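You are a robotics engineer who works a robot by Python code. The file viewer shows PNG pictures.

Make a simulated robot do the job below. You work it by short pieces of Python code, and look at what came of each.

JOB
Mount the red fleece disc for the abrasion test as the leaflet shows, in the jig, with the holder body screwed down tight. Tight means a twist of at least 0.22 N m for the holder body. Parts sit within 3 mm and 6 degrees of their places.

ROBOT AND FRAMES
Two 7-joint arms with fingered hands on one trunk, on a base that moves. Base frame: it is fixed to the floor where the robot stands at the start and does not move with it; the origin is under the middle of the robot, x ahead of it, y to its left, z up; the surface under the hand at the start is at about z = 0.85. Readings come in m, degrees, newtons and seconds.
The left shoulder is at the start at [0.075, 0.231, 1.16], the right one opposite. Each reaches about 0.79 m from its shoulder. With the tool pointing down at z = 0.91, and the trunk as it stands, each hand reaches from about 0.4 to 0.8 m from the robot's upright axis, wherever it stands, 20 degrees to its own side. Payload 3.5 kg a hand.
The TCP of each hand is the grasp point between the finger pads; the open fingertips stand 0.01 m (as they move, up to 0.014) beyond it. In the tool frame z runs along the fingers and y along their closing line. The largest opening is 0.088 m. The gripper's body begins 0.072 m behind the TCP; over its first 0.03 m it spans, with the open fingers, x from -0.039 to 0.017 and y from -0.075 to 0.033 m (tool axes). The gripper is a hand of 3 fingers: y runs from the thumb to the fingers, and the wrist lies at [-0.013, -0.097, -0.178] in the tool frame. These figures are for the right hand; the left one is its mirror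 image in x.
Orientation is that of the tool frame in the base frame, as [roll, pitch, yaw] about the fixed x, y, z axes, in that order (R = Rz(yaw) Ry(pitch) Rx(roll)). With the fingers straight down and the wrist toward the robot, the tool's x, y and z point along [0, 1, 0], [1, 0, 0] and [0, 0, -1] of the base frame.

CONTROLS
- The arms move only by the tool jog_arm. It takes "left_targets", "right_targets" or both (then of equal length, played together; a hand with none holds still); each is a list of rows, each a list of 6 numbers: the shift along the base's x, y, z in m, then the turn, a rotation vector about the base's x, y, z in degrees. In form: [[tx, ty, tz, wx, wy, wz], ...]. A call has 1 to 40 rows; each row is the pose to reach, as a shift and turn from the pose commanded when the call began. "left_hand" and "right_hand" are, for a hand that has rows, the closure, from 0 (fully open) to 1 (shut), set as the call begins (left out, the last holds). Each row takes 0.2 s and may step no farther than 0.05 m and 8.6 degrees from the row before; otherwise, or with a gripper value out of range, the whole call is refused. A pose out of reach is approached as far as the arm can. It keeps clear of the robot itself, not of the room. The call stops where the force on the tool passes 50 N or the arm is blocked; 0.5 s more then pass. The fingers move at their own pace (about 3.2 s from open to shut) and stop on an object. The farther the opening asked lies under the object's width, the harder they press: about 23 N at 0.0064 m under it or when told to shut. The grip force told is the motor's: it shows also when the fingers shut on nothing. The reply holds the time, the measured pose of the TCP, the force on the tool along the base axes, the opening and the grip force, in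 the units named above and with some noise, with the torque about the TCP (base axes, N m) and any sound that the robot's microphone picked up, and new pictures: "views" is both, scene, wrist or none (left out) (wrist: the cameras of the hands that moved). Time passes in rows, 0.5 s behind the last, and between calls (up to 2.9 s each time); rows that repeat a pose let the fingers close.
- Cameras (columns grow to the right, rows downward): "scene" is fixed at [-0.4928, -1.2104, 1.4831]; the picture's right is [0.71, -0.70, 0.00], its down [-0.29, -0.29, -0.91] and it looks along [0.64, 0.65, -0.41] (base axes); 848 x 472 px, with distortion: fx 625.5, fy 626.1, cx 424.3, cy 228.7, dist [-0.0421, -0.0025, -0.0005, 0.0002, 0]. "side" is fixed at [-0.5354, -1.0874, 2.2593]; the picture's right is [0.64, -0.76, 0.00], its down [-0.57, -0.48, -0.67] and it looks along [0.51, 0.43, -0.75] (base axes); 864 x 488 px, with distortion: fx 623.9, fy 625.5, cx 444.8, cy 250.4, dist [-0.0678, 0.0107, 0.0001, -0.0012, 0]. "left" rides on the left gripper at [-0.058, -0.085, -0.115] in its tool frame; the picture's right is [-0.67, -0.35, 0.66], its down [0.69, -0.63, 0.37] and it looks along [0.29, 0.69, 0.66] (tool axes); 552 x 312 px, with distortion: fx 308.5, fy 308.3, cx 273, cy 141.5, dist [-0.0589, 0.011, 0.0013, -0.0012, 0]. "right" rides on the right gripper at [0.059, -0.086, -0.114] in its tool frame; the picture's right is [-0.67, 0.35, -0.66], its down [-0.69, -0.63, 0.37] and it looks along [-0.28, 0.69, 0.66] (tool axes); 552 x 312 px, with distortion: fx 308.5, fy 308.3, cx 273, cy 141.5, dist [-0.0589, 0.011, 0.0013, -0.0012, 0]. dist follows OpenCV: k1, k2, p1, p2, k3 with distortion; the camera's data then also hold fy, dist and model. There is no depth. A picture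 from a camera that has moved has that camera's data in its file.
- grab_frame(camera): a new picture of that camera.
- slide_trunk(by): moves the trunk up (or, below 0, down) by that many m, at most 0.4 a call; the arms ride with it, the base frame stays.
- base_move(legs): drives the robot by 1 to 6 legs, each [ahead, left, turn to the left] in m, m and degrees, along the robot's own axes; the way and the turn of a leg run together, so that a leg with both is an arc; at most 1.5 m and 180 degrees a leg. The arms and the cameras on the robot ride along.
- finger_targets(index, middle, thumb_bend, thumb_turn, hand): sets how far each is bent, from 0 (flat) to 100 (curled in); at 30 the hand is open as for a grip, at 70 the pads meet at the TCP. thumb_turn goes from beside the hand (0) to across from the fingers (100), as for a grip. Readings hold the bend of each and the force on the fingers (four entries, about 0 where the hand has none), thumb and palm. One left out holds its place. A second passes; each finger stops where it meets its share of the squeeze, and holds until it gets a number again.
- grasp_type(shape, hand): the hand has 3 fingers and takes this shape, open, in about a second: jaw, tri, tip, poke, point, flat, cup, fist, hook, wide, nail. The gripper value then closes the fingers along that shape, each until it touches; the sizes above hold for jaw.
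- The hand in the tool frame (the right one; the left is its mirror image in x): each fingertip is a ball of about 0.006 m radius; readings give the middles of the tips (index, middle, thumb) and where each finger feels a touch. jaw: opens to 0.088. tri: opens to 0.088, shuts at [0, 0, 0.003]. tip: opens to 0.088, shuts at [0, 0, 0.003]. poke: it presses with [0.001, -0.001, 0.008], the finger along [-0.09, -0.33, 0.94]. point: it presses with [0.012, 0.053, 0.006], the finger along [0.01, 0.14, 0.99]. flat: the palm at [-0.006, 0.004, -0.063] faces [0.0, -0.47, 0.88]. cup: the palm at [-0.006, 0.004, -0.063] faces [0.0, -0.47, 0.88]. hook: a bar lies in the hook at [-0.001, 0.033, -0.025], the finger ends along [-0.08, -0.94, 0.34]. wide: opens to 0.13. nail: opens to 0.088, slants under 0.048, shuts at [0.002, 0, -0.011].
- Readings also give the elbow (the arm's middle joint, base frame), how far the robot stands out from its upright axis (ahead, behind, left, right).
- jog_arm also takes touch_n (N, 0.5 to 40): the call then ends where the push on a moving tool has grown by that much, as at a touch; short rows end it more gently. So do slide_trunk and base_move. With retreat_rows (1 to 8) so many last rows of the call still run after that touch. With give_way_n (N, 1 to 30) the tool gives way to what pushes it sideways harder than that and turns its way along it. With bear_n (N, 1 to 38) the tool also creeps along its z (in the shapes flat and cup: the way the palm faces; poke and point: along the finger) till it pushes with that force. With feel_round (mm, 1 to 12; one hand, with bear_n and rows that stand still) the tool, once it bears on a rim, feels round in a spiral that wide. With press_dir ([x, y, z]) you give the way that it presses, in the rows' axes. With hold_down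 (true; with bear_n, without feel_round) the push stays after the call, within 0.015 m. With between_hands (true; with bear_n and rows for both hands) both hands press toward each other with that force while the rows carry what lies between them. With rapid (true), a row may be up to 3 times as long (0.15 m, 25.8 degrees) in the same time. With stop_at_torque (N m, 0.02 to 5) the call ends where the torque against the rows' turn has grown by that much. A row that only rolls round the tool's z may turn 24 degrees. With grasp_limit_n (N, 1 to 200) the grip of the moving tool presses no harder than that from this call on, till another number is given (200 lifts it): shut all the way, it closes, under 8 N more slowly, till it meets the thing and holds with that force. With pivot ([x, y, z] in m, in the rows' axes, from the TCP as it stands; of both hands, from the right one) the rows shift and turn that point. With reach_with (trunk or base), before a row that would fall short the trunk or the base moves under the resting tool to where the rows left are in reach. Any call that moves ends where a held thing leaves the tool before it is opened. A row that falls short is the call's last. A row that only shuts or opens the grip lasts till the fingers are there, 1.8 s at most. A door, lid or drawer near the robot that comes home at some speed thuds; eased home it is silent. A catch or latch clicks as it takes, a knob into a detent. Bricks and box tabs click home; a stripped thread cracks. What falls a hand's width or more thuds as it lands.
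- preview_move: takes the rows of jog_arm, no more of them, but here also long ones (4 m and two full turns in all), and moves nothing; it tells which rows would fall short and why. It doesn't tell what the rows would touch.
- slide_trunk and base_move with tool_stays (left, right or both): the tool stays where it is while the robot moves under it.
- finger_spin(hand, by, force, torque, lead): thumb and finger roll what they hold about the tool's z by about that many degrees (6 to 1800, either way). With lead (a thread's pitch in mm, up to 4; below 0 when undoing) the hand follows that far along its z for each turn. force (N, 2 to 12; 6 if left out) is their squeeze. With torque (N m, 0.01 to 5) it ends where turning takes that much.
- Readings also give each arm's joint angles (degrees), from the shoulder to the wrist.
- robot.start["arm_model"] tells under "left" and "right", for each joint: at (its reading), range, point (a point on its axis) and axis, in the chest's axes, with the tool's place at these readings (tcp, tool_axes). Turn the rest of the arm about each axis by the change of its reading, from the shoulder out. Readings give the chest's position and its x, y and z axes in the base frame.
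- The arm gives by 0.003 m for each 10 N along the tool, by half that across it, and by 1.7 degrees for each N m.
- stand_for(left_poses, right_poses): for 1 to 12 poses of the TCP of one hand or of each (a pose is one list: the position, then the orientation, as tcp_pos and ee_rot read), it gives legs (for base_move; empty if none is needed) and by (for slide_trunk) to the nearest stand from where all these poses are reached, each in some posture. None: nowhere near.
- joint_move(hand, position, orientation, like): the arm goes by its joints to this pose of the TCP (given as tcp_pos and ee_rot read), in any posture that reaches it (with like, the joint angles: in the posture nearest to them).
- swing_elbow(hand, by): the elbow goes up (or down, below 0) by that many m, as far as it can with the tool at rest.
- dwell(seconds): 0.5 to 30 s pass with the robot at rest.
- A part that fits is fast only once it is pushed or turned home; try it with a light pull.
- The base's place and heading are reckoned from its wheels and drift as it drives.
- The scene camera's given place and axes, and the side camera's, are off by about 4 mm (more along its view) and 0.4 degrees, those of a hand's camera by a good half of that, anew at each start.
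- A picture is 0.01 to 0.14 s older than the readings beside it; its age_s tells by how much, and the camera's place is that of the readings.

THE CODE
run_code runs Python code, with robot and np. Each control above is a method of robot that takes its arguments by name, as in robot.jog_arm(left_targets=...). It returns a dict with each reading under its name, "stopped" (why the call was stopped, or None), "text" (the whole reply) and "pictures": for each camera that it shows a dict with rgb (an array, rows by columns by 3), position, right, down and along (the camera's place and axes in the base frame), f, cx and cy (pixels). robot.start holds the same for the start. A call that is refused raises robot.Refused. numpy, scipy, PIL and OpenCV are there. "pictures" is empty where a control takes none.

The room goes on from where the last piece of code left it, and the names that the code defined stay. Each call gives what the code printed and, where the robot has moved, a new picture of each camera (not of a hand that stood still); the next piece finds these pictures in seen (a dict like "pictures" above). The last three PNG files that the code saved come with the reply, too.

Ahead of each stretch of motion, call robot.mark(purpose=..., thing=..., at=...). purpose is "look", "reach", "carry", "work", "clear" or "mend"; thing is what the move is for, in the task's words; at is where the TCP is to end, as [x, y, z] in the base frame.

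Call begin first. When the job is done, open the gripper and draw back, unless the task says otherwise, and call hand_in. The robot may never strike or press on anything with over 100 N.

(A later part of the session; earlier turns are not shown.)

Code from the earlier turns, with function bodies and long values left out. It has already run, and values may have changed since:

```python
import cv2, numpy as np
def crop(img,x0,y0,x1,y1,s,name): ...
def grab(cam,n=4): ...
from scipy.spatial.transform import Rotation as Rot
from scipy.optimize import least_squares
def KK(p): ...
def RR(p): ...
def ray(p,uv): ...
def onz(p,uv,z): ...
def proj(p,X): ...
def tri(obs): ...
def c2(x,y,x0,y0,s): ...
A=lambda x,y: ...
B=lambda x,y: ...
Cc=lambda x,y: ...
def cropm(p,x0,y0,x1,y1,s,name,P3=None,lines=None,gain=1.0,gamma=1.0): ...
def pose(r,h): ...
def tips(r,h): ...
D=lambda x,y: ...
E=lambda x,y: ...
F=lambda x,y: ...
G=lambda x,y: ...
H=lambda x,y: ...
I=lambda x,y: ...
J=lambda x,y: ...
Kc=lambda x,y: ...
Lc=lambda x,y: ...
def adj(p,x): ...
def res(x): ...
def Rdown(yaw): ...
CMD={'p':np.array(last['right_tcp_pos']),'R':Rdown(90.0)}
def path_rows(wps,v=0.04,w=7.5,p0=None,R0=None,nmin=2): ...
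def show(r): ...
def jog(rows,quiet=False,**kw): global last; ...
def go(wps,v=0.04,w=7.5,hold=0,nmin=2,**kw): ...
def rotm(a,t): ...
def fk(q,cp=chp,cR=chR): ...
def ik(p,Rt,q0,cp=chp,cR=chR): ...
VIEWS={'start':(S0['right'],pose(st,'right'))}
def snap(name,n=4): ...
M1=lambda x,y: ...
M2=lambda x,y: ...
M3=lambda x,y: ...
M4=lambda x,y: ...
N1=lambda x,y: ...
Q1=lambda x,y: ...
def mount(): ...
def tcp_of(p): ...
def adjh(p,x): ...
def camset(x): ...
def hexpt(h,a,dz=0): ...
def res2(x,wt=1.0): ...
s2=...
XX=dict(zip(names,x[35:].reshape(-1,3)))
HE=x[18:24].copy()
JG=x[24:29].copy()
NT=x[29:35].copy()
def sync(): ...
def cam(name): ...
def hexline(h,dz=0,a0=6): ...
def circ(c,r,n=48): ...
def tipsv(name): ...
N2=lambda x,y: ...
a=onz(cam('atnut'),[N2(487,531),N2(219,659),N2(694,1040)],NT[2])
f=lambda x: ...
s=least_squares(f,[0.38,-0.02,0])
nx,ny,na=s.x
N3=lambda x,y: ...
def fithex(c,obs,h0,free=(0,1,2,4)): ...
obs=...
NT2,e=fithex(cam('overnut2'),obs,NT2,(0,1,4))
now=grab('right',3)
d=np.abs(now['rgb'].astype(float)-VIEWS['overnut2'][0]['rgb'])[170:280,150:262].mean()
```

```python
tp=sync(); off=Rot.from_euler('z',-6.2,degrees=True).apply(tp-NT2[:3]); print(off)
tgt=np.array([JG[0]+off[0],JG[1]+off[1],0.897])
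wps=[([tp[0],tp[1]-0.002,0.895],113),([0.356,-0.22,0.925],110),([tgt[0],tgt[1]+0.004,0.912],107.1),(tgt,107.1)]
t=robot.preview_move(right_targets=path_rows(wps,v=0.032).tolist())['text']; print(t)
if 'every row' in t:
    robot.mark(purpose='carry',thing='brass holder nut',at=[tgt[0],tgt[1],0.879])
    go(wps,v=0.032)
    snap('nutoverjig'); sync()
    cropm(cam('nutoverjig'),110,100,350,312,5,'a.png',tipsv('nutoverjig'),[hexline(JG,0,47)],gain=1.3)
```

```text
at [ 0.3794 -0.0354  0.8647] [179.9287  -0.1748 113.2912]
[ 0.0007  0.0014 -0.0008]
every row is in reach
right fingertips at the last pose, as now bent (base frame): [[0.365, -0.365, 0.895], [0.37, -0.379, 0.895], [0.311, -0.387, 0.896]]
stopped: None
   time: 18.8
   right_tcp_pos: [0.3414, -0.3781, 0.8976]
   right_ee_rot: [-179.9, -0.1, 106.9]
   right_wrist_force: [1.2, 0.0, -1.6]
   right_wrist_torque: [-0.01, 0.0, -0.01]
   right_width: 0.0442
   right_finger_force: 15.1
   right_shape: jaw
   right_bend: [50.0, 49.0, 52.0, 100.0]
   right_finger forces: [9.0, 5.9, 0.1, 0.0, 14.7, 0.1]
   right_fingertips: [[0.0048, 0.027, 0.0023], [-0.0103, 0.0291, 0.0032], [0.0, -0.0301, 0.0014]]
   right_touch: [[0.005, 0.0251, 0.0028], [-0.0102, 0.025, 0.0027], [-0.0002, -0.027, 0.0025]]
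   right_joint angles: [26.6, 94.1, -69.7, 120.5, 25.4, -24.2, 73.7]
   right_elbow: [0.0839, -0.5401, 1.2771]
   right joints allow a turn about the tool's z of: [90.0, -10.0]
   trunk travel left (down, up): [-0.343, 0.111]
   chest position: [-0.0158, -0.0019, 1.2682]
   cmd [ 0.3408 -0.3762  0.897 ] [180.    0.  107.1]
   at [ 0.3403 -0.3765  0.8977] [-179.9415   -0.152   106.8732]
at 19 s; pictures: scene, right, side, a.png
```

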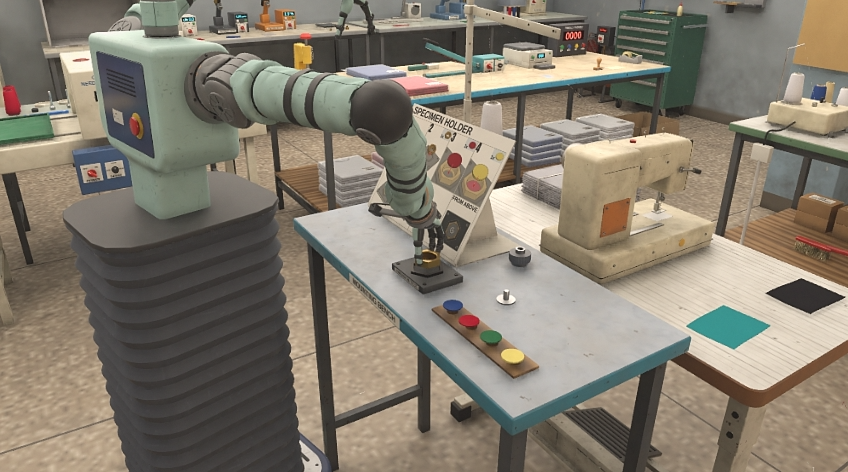

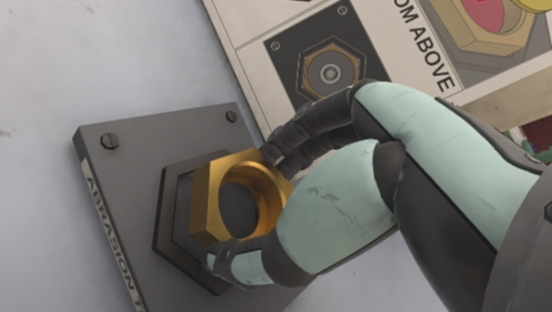

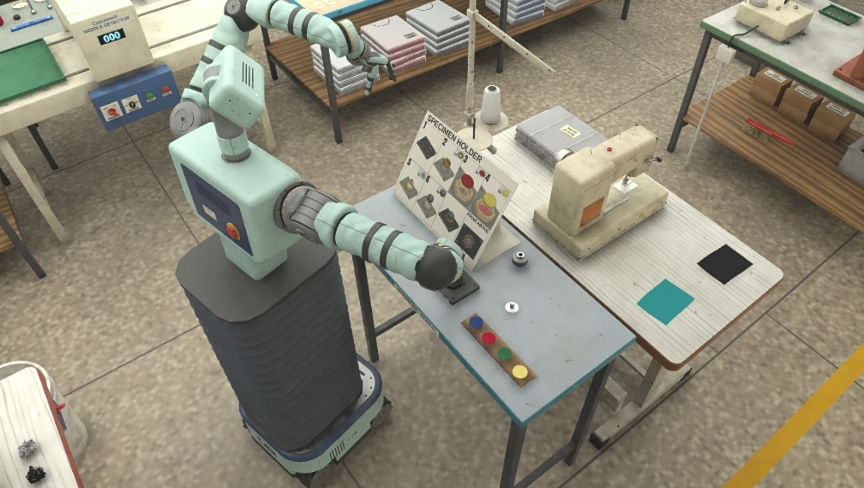

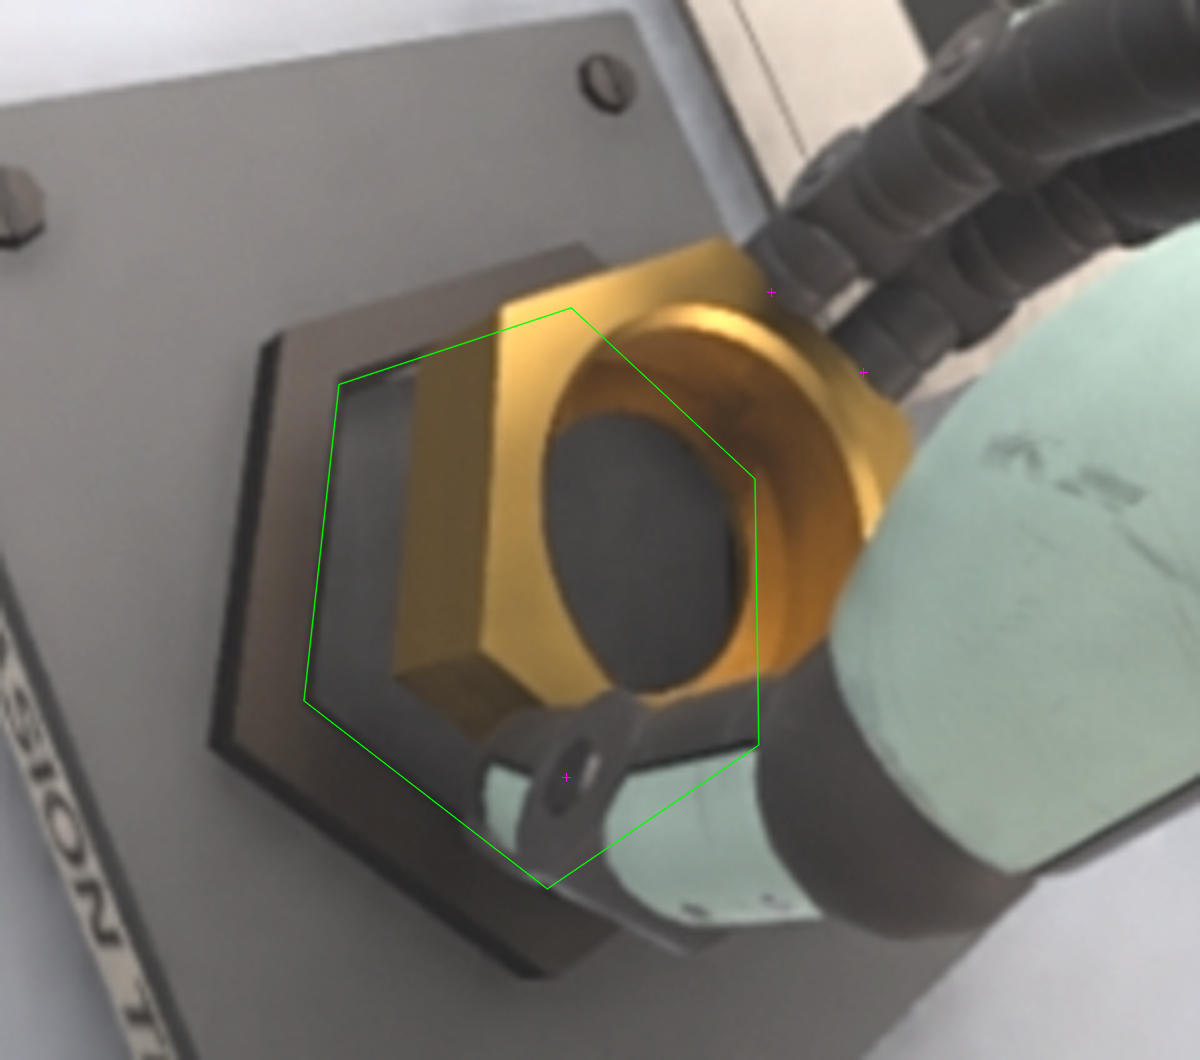

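```python
N4=lambda x,y:c2(x,y,110,100,5)
h=NT2.copy(); h[:3]=[0.34,-0.378,0.898]; h[4]=-19
print(fithex(cam('nutoverjig'),[(N4(723,237),66,0),(N4(503,307),126,0),(N4(482,646),186,0),(N4(392,678),186,0.015),(N4(912,424),6,0)],h))
jo=JG.copy(); jo[3]=0.0388
print(fithex(cam('nutoverjig'),[(N4(582,242),47,0),(N4(283,332),107,0),(N4(232,742),167,0),(N4(548,978),227,0)],jo,(0,1,3,4)))
robot.mark(purpose='carry',thing='brass holder nut',at=[tgt[0],tgt[1],0.879])
go([([tgt[0],tgt[1],0.889],107.1),([tgt[0],tgt[1],0.876],107.1)],v=0.003,touch_n=4)
snap('nutin'); sync()
cropm(cam('nutin'),110,100,350,312,5,'a.png',tipsv('nutin'),[hexline(JG,0,47)],gain=1.3)
cropm(grab('scene'),385,225,470,300,12,'b.png')
```

```text
(array([  0.3401,  -0.3783,   0.8983,   0.0302, -18.9826,   0.0151]), np.float64(0.4616749351217615))
(array([ 0.3407, -0.3781,  0.8689,  0.0404, -0.104 ]), np.float64(0.3761731017656537))
stopped: stopped in row 8 (right hand): the force on the tool changed by as much as was asked; the commanded pose now lies on the row's line, as far along as the tool got
   time: 21.0
   right_tcp_pos: [0.3406, -0.3778, 0.8825]
   right_ee_rot: [179.9, 0.3, 107.4]
   right_wrist_force: [0.1, 2.0, -1.2]
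   right_wrist_torque: [0.04, -0.02, -0.02]
   right_width: 0.0442
   right_finger_force: 14.9
   right_shape: jaw
   right_bend: [50.0, 50.0, 54.0, 100.0]
   right_finger forces: [8.9, 6.8, 0.1, 0.0, 14.9, 0.0]
   right_fingertips: [[0.0048, 0.027, 0.0023], [-0.0093, 0.0292, 0.0028], [-0.0003, -0.0312, 0.0017]]
   right_touch: [[0.0052, 0.0252, 0.0019], [-0.0085, 0.0247, 0.004], [0.0, -0.0268, 0.0018]]
   right_joint angles: [24.2, 91.5, -68.5, 118.4, 22.0, -24.0, 74.5]
   right_elbow: [0.0828, -0.5358, 1.2637]
   right joints allow a turn about the tool's z of: [150.0, -10.0]
   trunk travel left (down, up): [-0.343, 0.111]
   chest position: [-0.0162, -0.0014, 1.2682]
   stopped in row 8 (right hand): the force on the tool changed by as much as was asked; the commanded pose now lies on the row's line, as far along as the tool got
   cmd [ 0.3406 -0.3778  0.8825] [179.9   0.3 107.4]
   at [ 0.3411 -0.3779  0.8818] [179.8332   0.2796 107.3349]
at 21 s; pictures: scene, right, side, a.png, b.png
```

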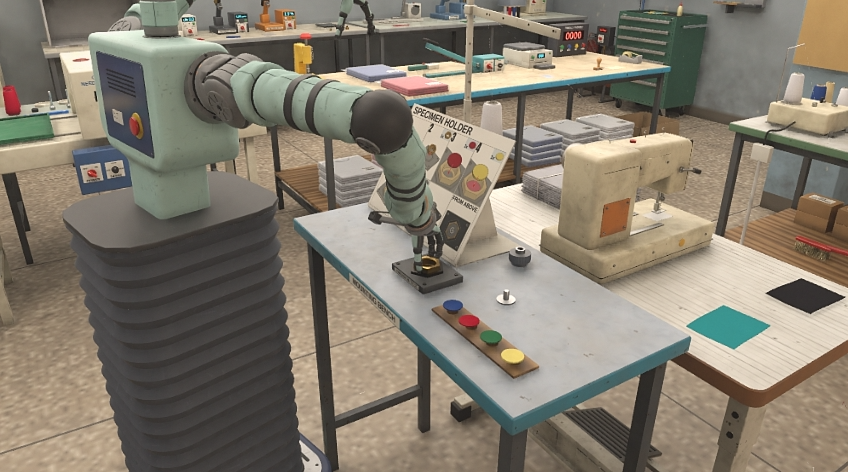

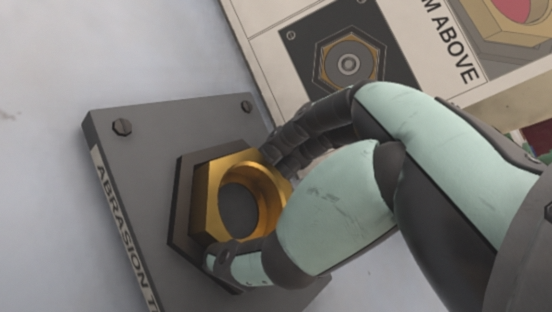

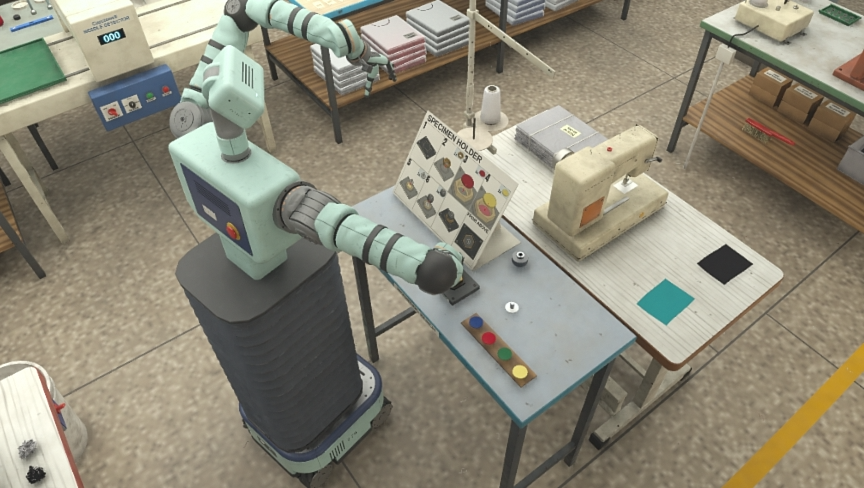

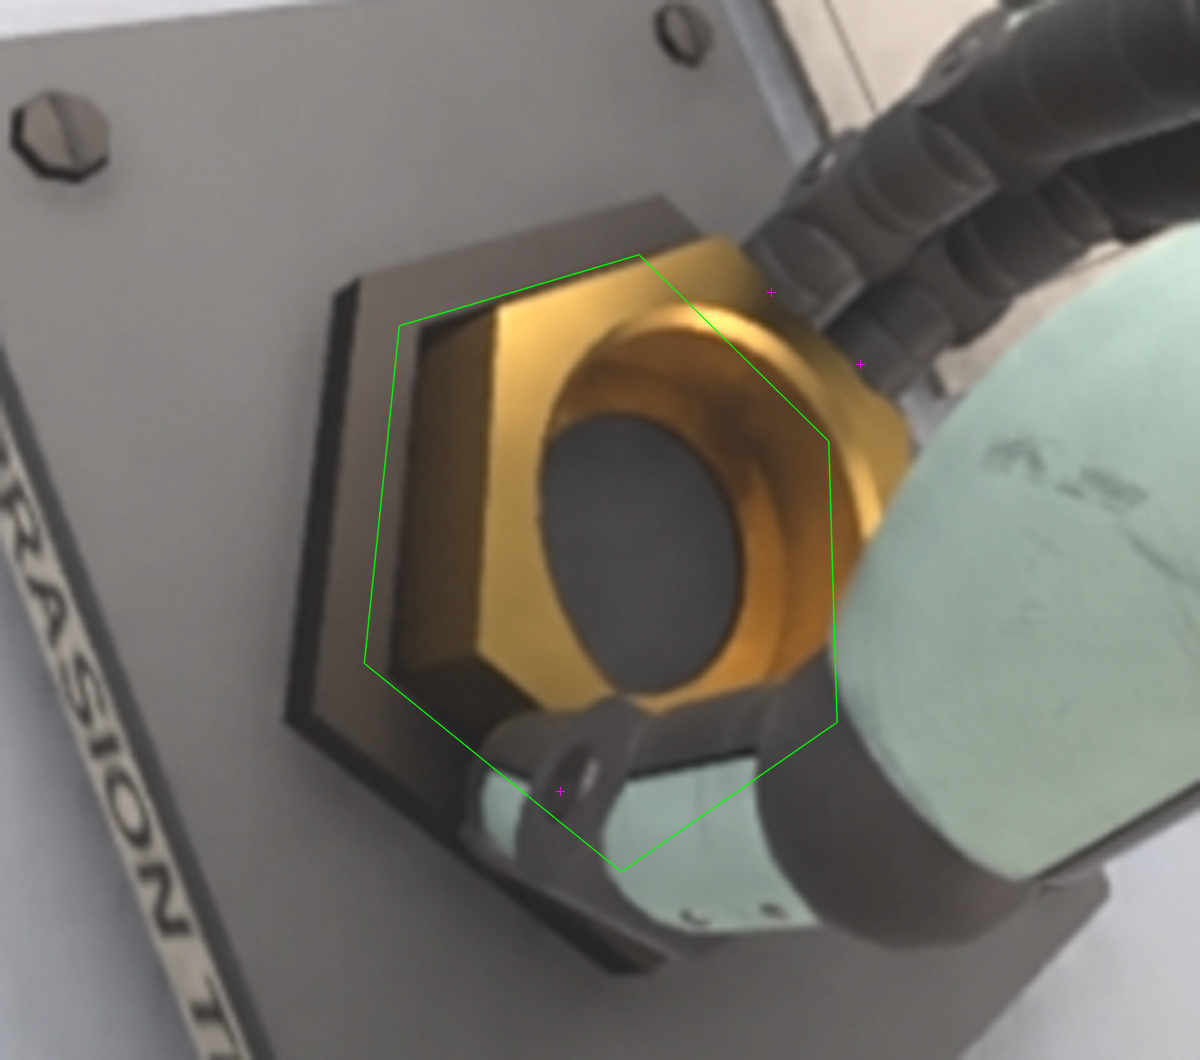

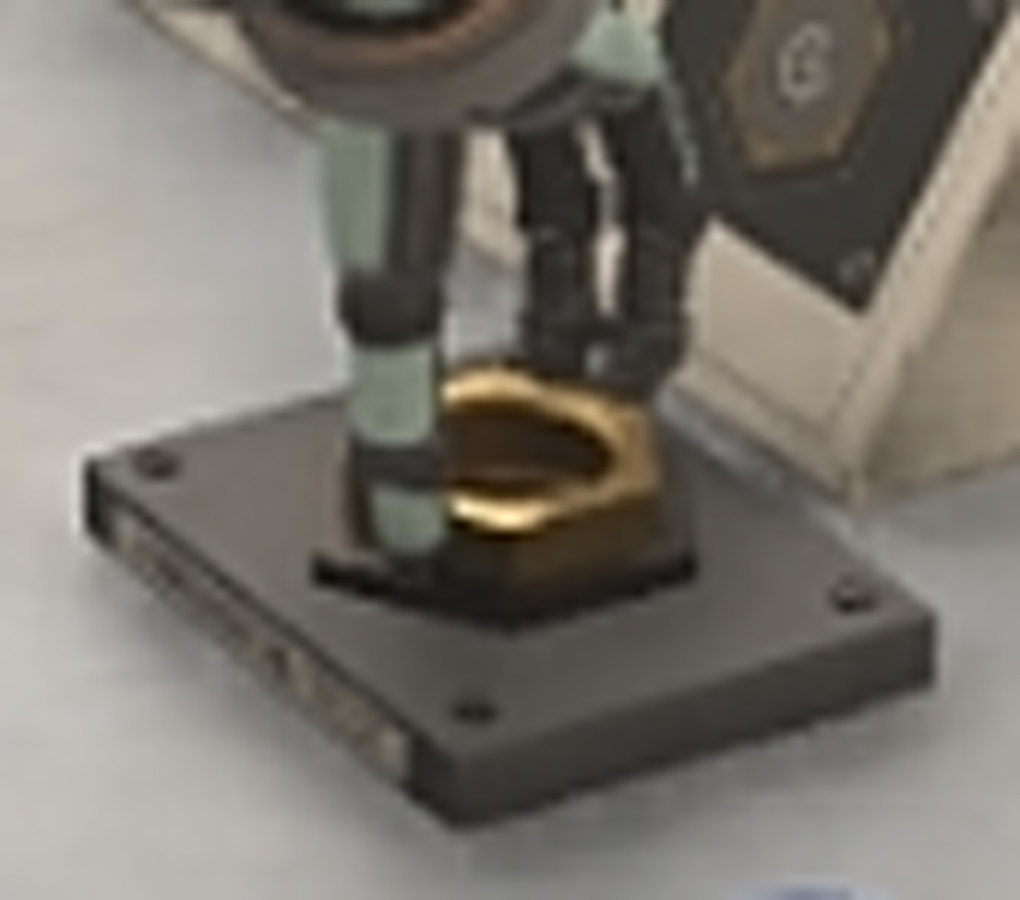

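```python
h=NT2.copy(); h[:3]=[0.34,-0.378,0.883]; h[4]=-19
c=cam('nutin')
print(fithex(c,[(N4(722,237),66,0),(N4(499,309),126,0),(N4(478,650),186,0),(N4(912,426),6,0)],h))
jo=JG.copy(); jo[3]=0.0404
print(fithex(c,[(N4(661,194),47,0),(N4(359,277),107,0),(N4(311,712),167,0),(N4(650,972),227,0)],jo,(0,1,2,4)))
print(fithex(c,[(N4(661,194),47,0),(N4(359,277),107,0),(N4(311,712),167,0),(N4(650,972),227,0)],jo,(0,1,4)))
print(onz(c,[N4(66,134),N4(688,33)],0.8652),XX['screwNL'],XX['screwFL'])
c=cam('nutoverjig'); print(onz(c,[N4(6,205),N4(610,81)],0.8652))
p=grab('right'); cropm(adjh(p,HE),160,130,310,300,7,'a.png',gain=1.8,gamma=0.7)
```

```text
(array([  0.3402,  -0.3796,   0.8829,   0.0302, -18.5091,   0.0151]), np.float64(0.2859221771642329))
(array([ 0.342 , -0.3796,  0.8692,  0.0404,  0.3728]), np.float64(0.18720031965037442))
(array([ 0.3422, -0.3797,  0.8689,  0.0404,  0.3753]), np.float64(0.2130701877099214))
[[ 0.315  -0.3168  0.8652]
 [ 0.3927 -0.3346  0.8652]] [ 0.3134 -0.3158  0.8652] [ 0.39   -0.3333  0.8652]
[[ 0.3139 -0.3152  0.8652]
 [ 0.3915 -0.3326  0.8652]]
at 21 s; pictures: a.png
```

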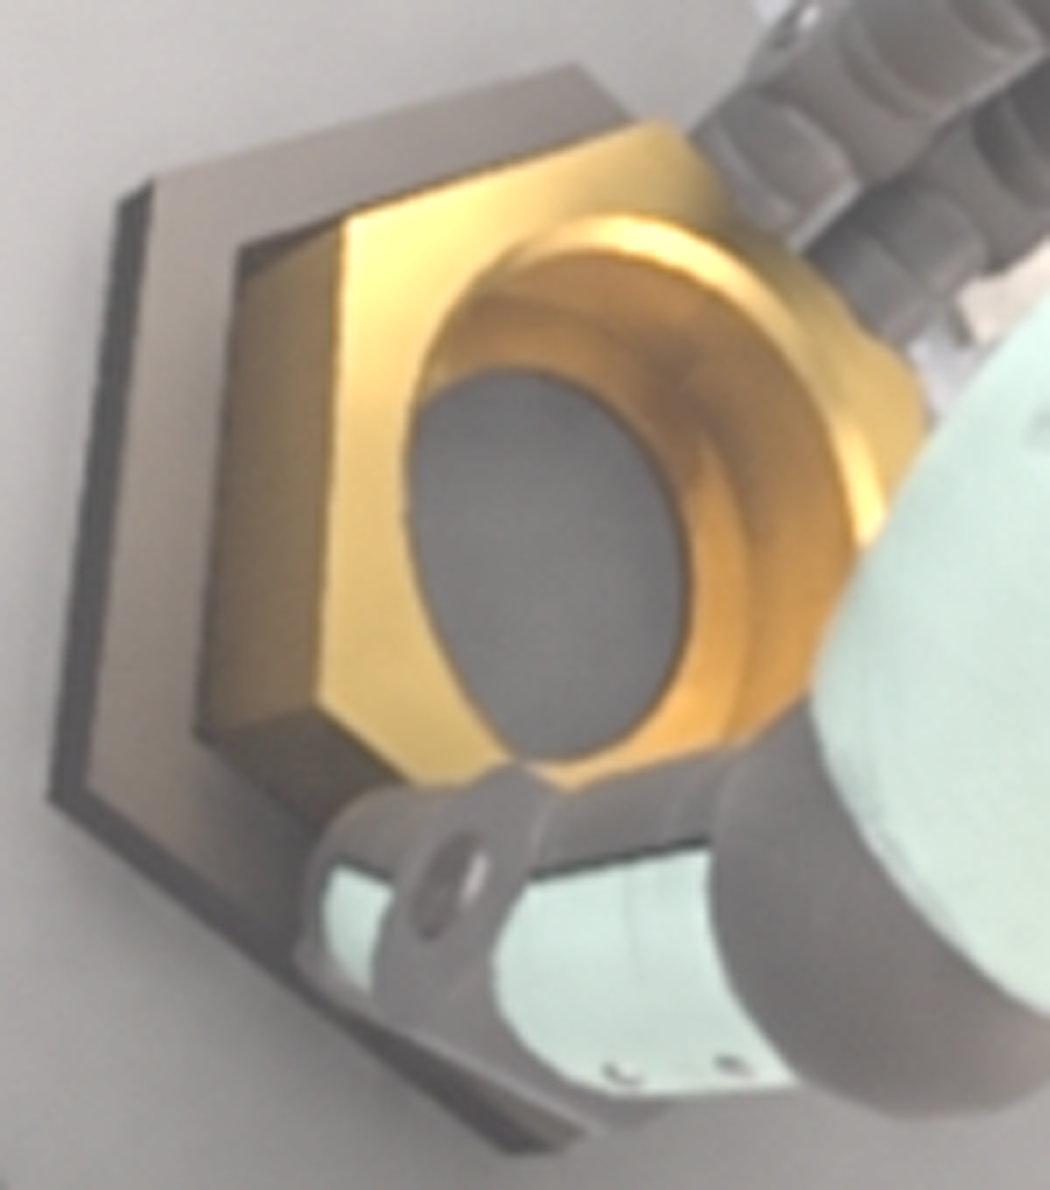

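```python
robot.mark(purpose='carry',thing='brass holder nut',at=[0.342,-0.3775,0.878])
rows=[[0.0008,0.0002,-0.0007,0,0,0],[0.0014,0.0003,-0.002,0,0,0],[0.0014,0.0003,-0.0035,0,0,0],[0.0014,0.0003,-0.005,0,0,0],[0.0014,0.0003,-0.0065,0,0,0]]
jog(rows,touch_n=5)
snap('nutin2'); sync()
cropm(cam('nutin2'),110,100,350,312,5,'a.png',tipsv('nutin2'),[hexline(JG,0,47)],gain=1.5,gamma=0.8)
```

```text
stopped: stopped in row 4 (right hand): the force on the tool changed by as much as was asked; the commanded pose now lies on the row's line, as far along as the tool got
   time: 22.3
   right_tcp_pos: [0.3397, -0.377, 0.8829]
   right_ee_rot: [179.8, 0.2, 107.3]
   right_wrist_force: [-1.4, 0.9, 1.1]
   right_wrist_torque: [0.02, -0.06, -0.05]
   right_width: 0.044
   right_finger_force: 14.6
   right_shape: jaw
   right_bend: [50.0, 50.0, 54.0, 100.0]
   right_finger forces: [9.9, 5.6, 0.0, 0.0, 14.3, 0.1]
   right_fingertips: [[0.0048, 0.027, 0.0023], [-0.0089, 0.0274, 0.003], [-0.0003, -0.0312, 0.0017]]
   right_touch: [[0.0054, 0.025, 0.0048], [-0.0091, 0.0247, 0.0037], [0.0009, -0.0276, 0.0017]]
   right_joint angles: [24.3, 91.4, -68.5, 118.2, 22.3, -24.0, 74.3]
   right_elbow: [0.0821, -0.5384, 1.261]
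   right joints allow a turn about the tool's z of: [150.0, -10.0]
   trunk travel left (down, up): [-0.343, 0.111]
   chest position: [-0.0176, -0.0014, 1.269]
   stopped in row 4 (right hand): the force on the tool changed by as much as was asked; the commanded pose now lies on the row's line, as far along as the tool got
   cmd [ 0.3397 -0.377   0.8829] [179.8   0.2 107.3]
   at [ 0.3411 -0.3777  0.8831] [179.8673   0.295  107.2413]
at 22 s; pictures: scene, side, a.png
```

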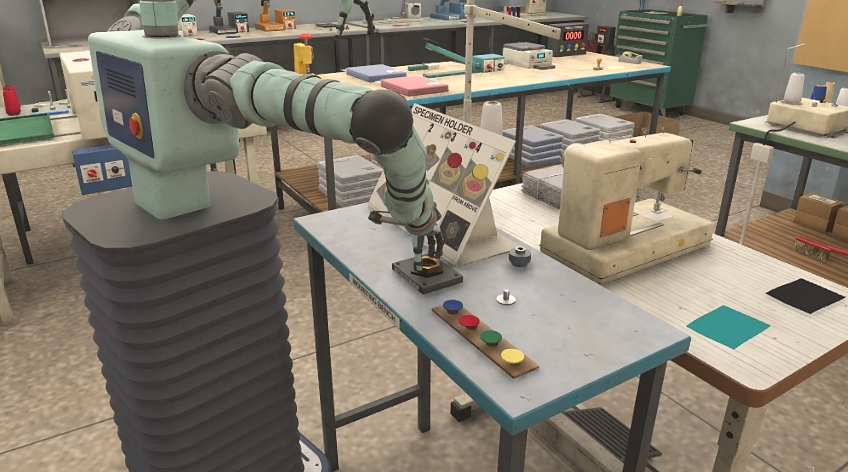

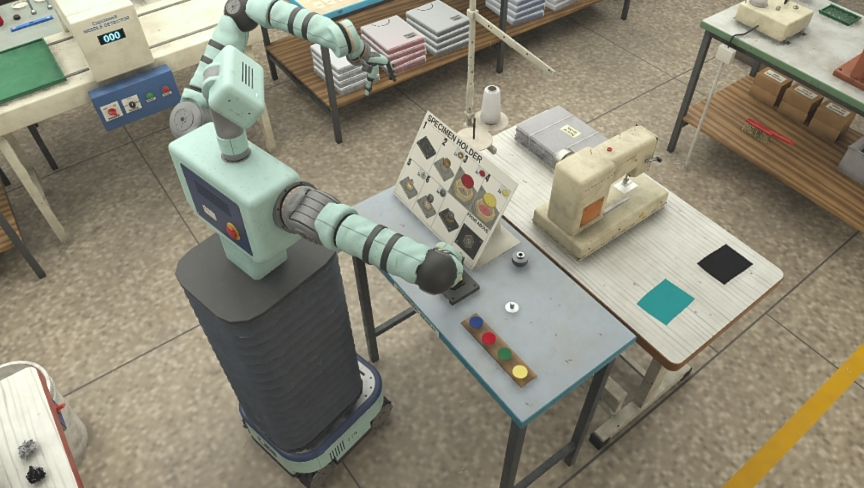

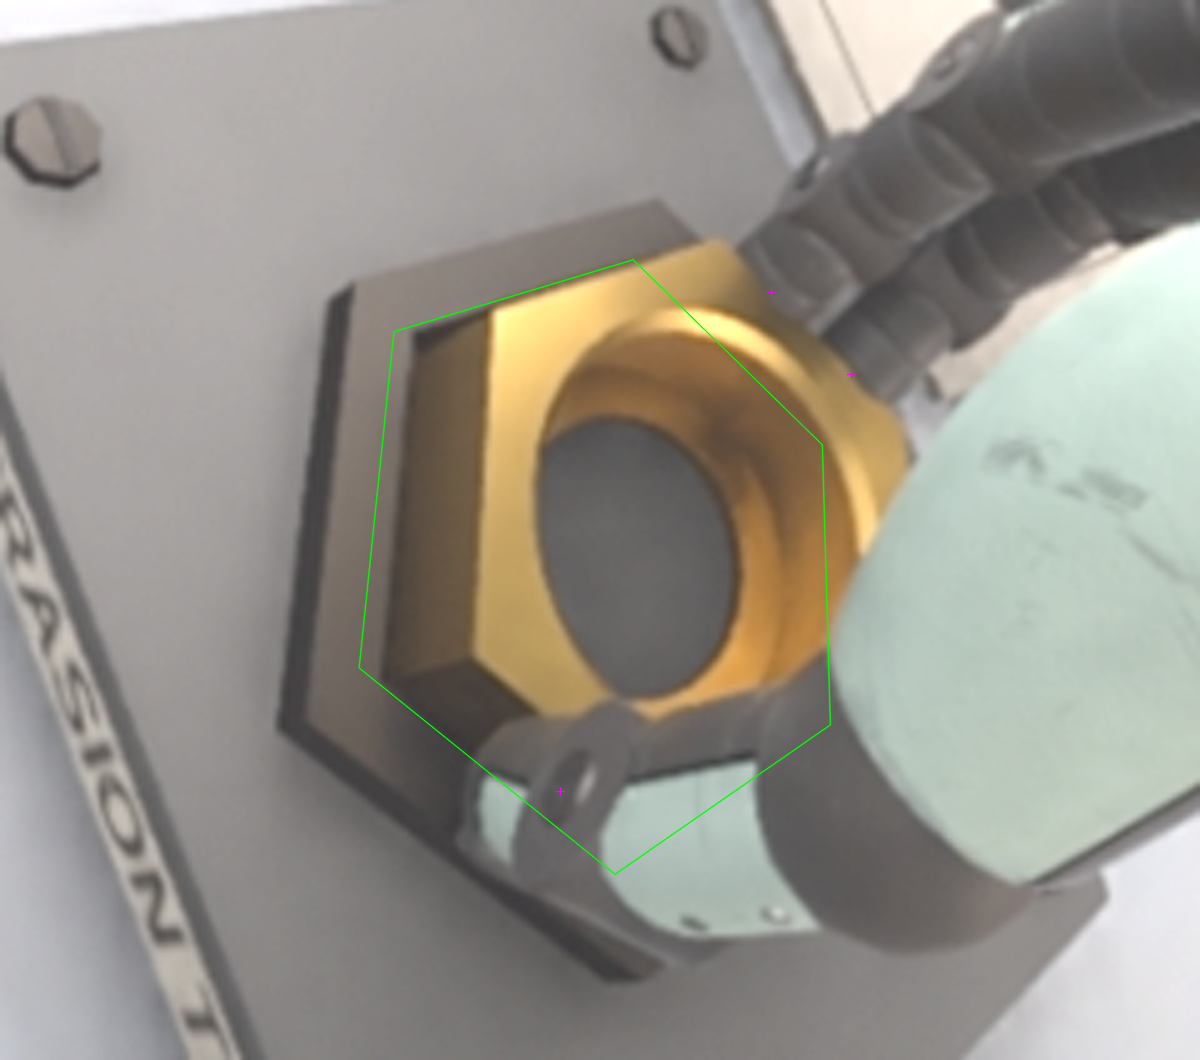

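```python
robot.mark(purpose='work',thing='brass holder nut',at=[0.340,-0.377,0.880])
jog([[0,0,0,0,0,0]]*6,bear_n=6,give_way_n=1)
snap('nutin3'); sync()
cropm(cam('nutin3'),110,100,350,312,5,'a.png',tipsv('nutin3'),[hexline(JG,0,47)],gain=1.5,gamma=0.8)
sc2=adj(grab('scene'),s2.x[0:6])
nn=JG.copy(); nn[3]=0.0303; jo=JG.copy(); jo[3]=0.0404
cropm(sc2,400,240,455,290,18,'b.png',None,[hexline(jo,0,47),hexline(nn,-0.010,47)],gain=1.3,gamma=0.8)
```

```text
stopped: None
   time: 23.6
   right_tcp_pos: [0.3397, -0.3768, 0.8827]
   right_ee_rot: [179.7, 0.4, 107.3]
   right_wrist_force: [-1.0, -0.8, 4.5]
   right_mean force: [-1.69, -0.25, 3.57]
   right_wrist_torque: [0.11, -0.13, -0.07]
   right_width: 0.044
   right_finger_force: 14.9
   right_shape: jaw
   right_bend: [50.0, 50.0, 55.0, 100.0]
   right_finger forces: [13.0, 6.5, 0.1, 0.0, 14.7, 0.0]
   right_fingertips: [[0.0048, 0.027, 0.0023], [-0.0089, 0.0274, 0.003], [-0.0003, -0.0312, 0.0017]]
   right_touch: [[0.0058, 0.0259, 0.0061], [-0.0085, 0.0247, 0.0047], [-0.0007, -0.028, 0.0019]]
   right_joint angles: [23.9, 91.3, -68.1, 118.2, 21.6, -24.1, 74.8]
   right_elbow: [0.0845, -0.5368, 1.2591]
   right joints allow a turn about the tool's z of: [150.0, -20.0]
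   trunk travel left (down, up): [-0.343, 0.111]
   chest position: [-0.0179, -0.0013, 1.269]
   cmd [ 0.3397 -0.3768  0.8827] [179.7   0.4 107.3]
   at [ 0.3406 -0.3777  0.8818] [179.5603   0.3666 107.2751]
at 24 s; pictures: scene, side, a.png, b.png
```

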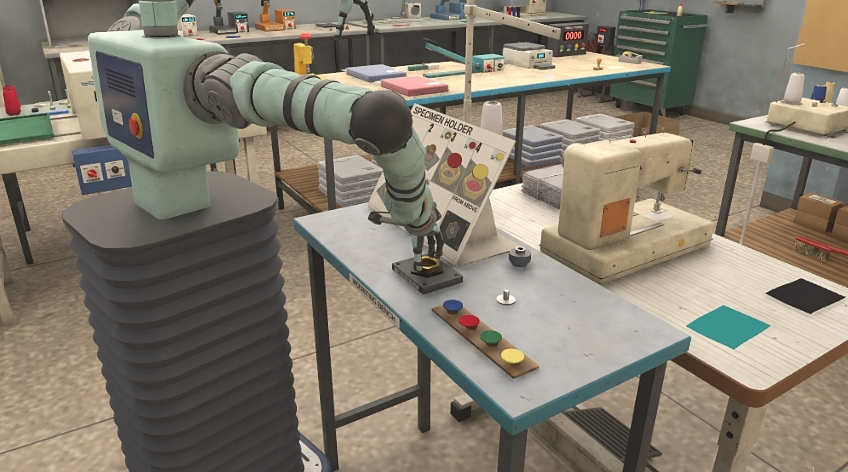

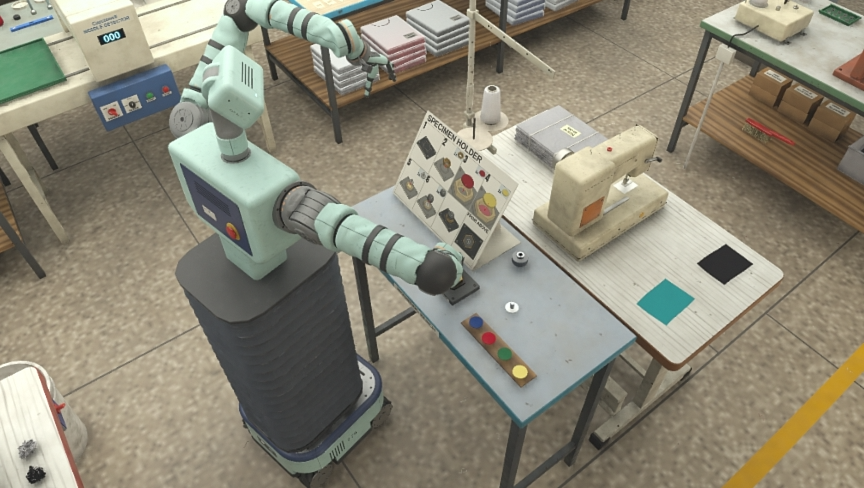

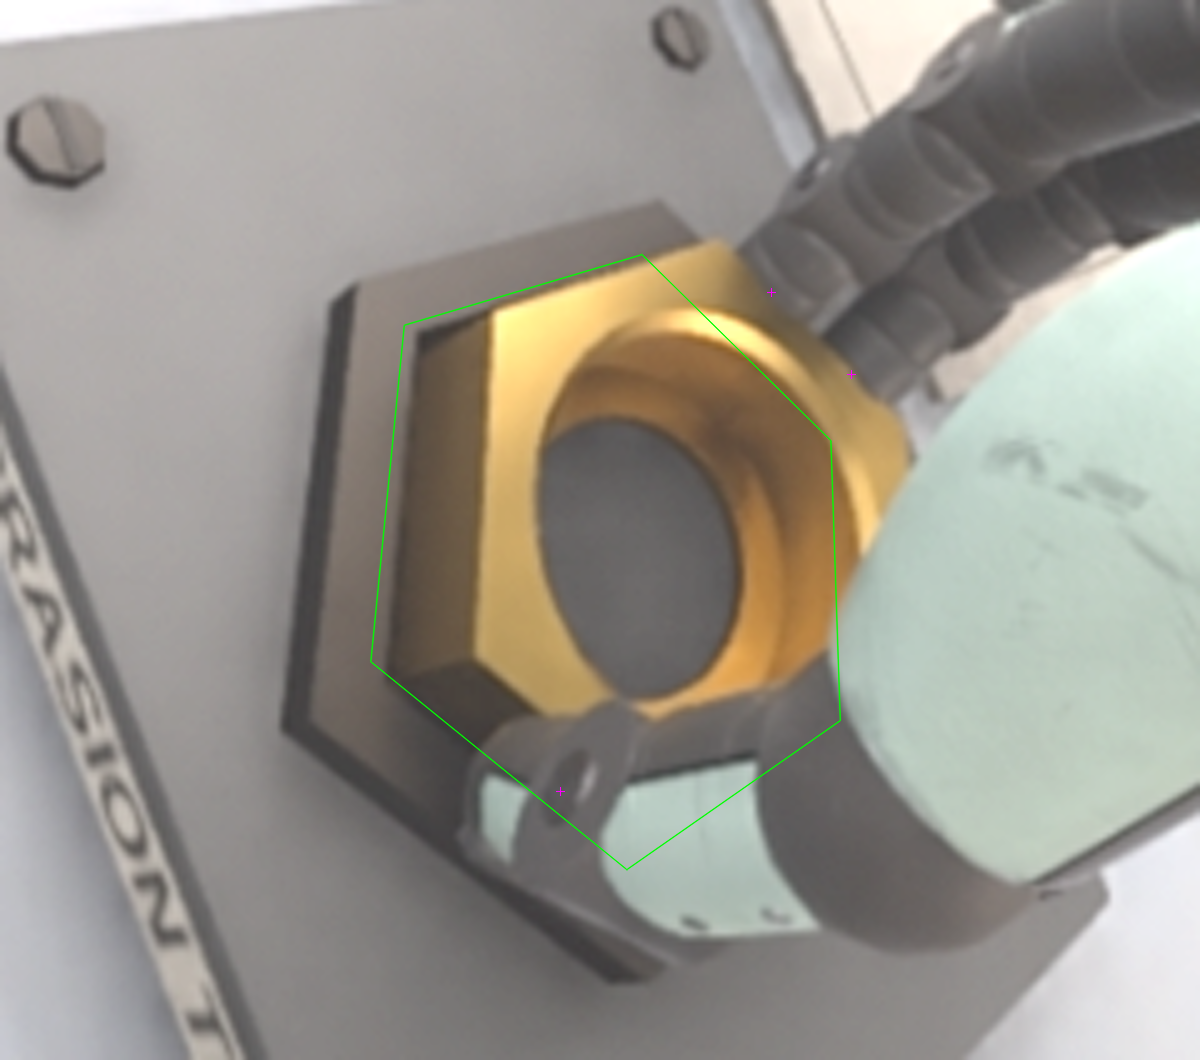

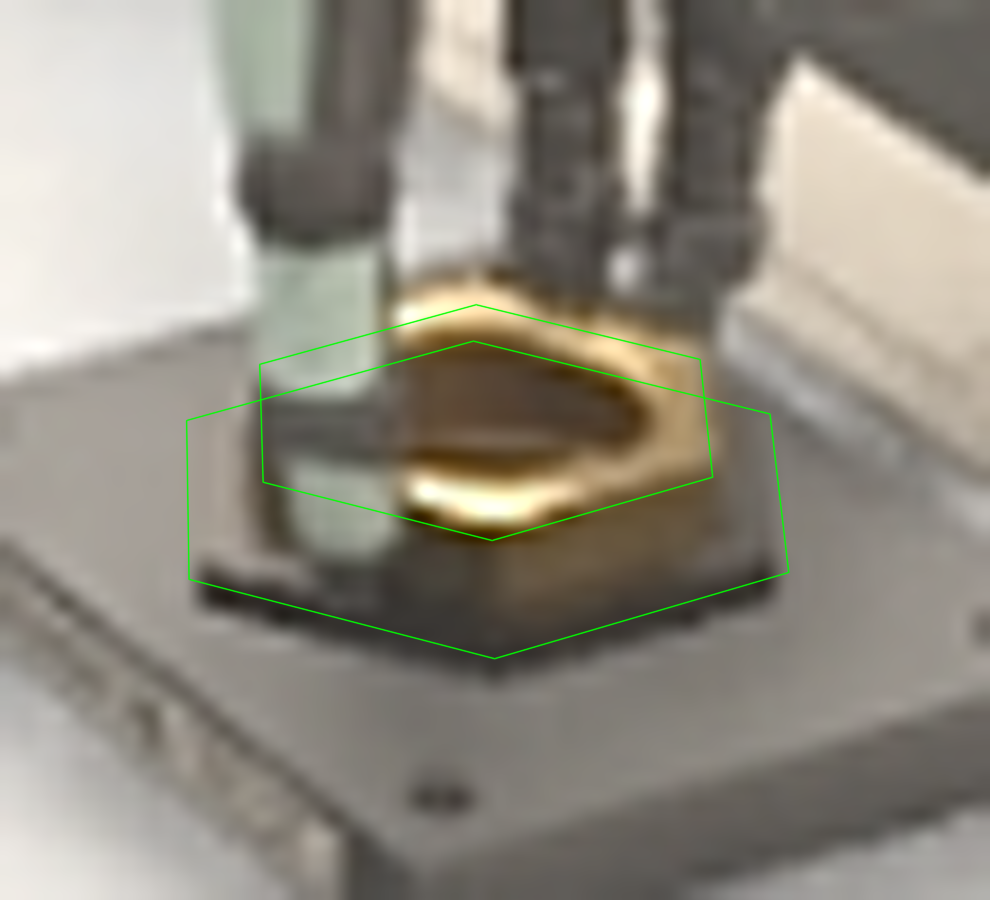

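```python
robot.mark(purpose='clear',thing='brass holder nut',at=[0.340,-0.378,0.925])
rows=[[0,0,z,0,0,0] for z in [0.0005,0.001,0.0012,0.0015,0.004,0.012,0.026,0.038,0.044]]
jog(rows,right_hand=0.27)
snap('nutleft'); sync()
cropm(cam('nutleft'),90,100,330,312,5,'a.png',tipsv('nutleft'),[hexline(JG,0,47)],gain=1.5,gamma=0.8)
sc2=adj(grab('scene'),s2.x[0:6])
cropm(sc2,400,225,455,290,16,'b.png',tipsv('nutleft'),[hexline(jo,0,47),hexline(nn,-0.010,47)],gain=1.3,gamma=0.8)
```

```text
stopped: None
   time: 27.4
   right_tcp_pos: [0.3397, -0.3762, 0.9222]
   right_ee_rot: [179.6, 0.3, 107.4]
   right_wrist_force: [0.8, 1.2, -0.2]
   right_wrist_torque: [0.02, -0.03, 0.0]
   right_width: 0.0643
   right_finger_force: 0.0
   right_shape: jaw
   right_bend: [40.0, 41.0, 42.0, 99.0]
   right_finger forces: [0.0, 0.0, 0.1, 0.0, 0.0, 0.1]
   right_fingertips: [[0.0053, 0.0389, 0.0046], [-0.0088, 0.0381, 0.0032], [0.0002, -0.0391, 0.0018]]
   right_joint angles: [28.1, 98.0, -69.0, 123.9, 29.1, -24.2, 71.7]
   right_elbow: [0.0744, -0.5384, 1.2972]
   right joints allow a turn about the tool's z of: [80.0, 0.0]
   trunk travel left (down, up): [-0.343, 0.111]
   chest position: [-0.0173, -0.0014, 1.269]
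   cmd [ 0.3406 -0.3777  0.9258] [179.5603   0.3666 107.2751]
   at [ 0.3408 -0.3767  0.9232] [179.6257   0.2159 107.2424]
at 27 s; pictures: scene, right, side, a.png, b.png
```

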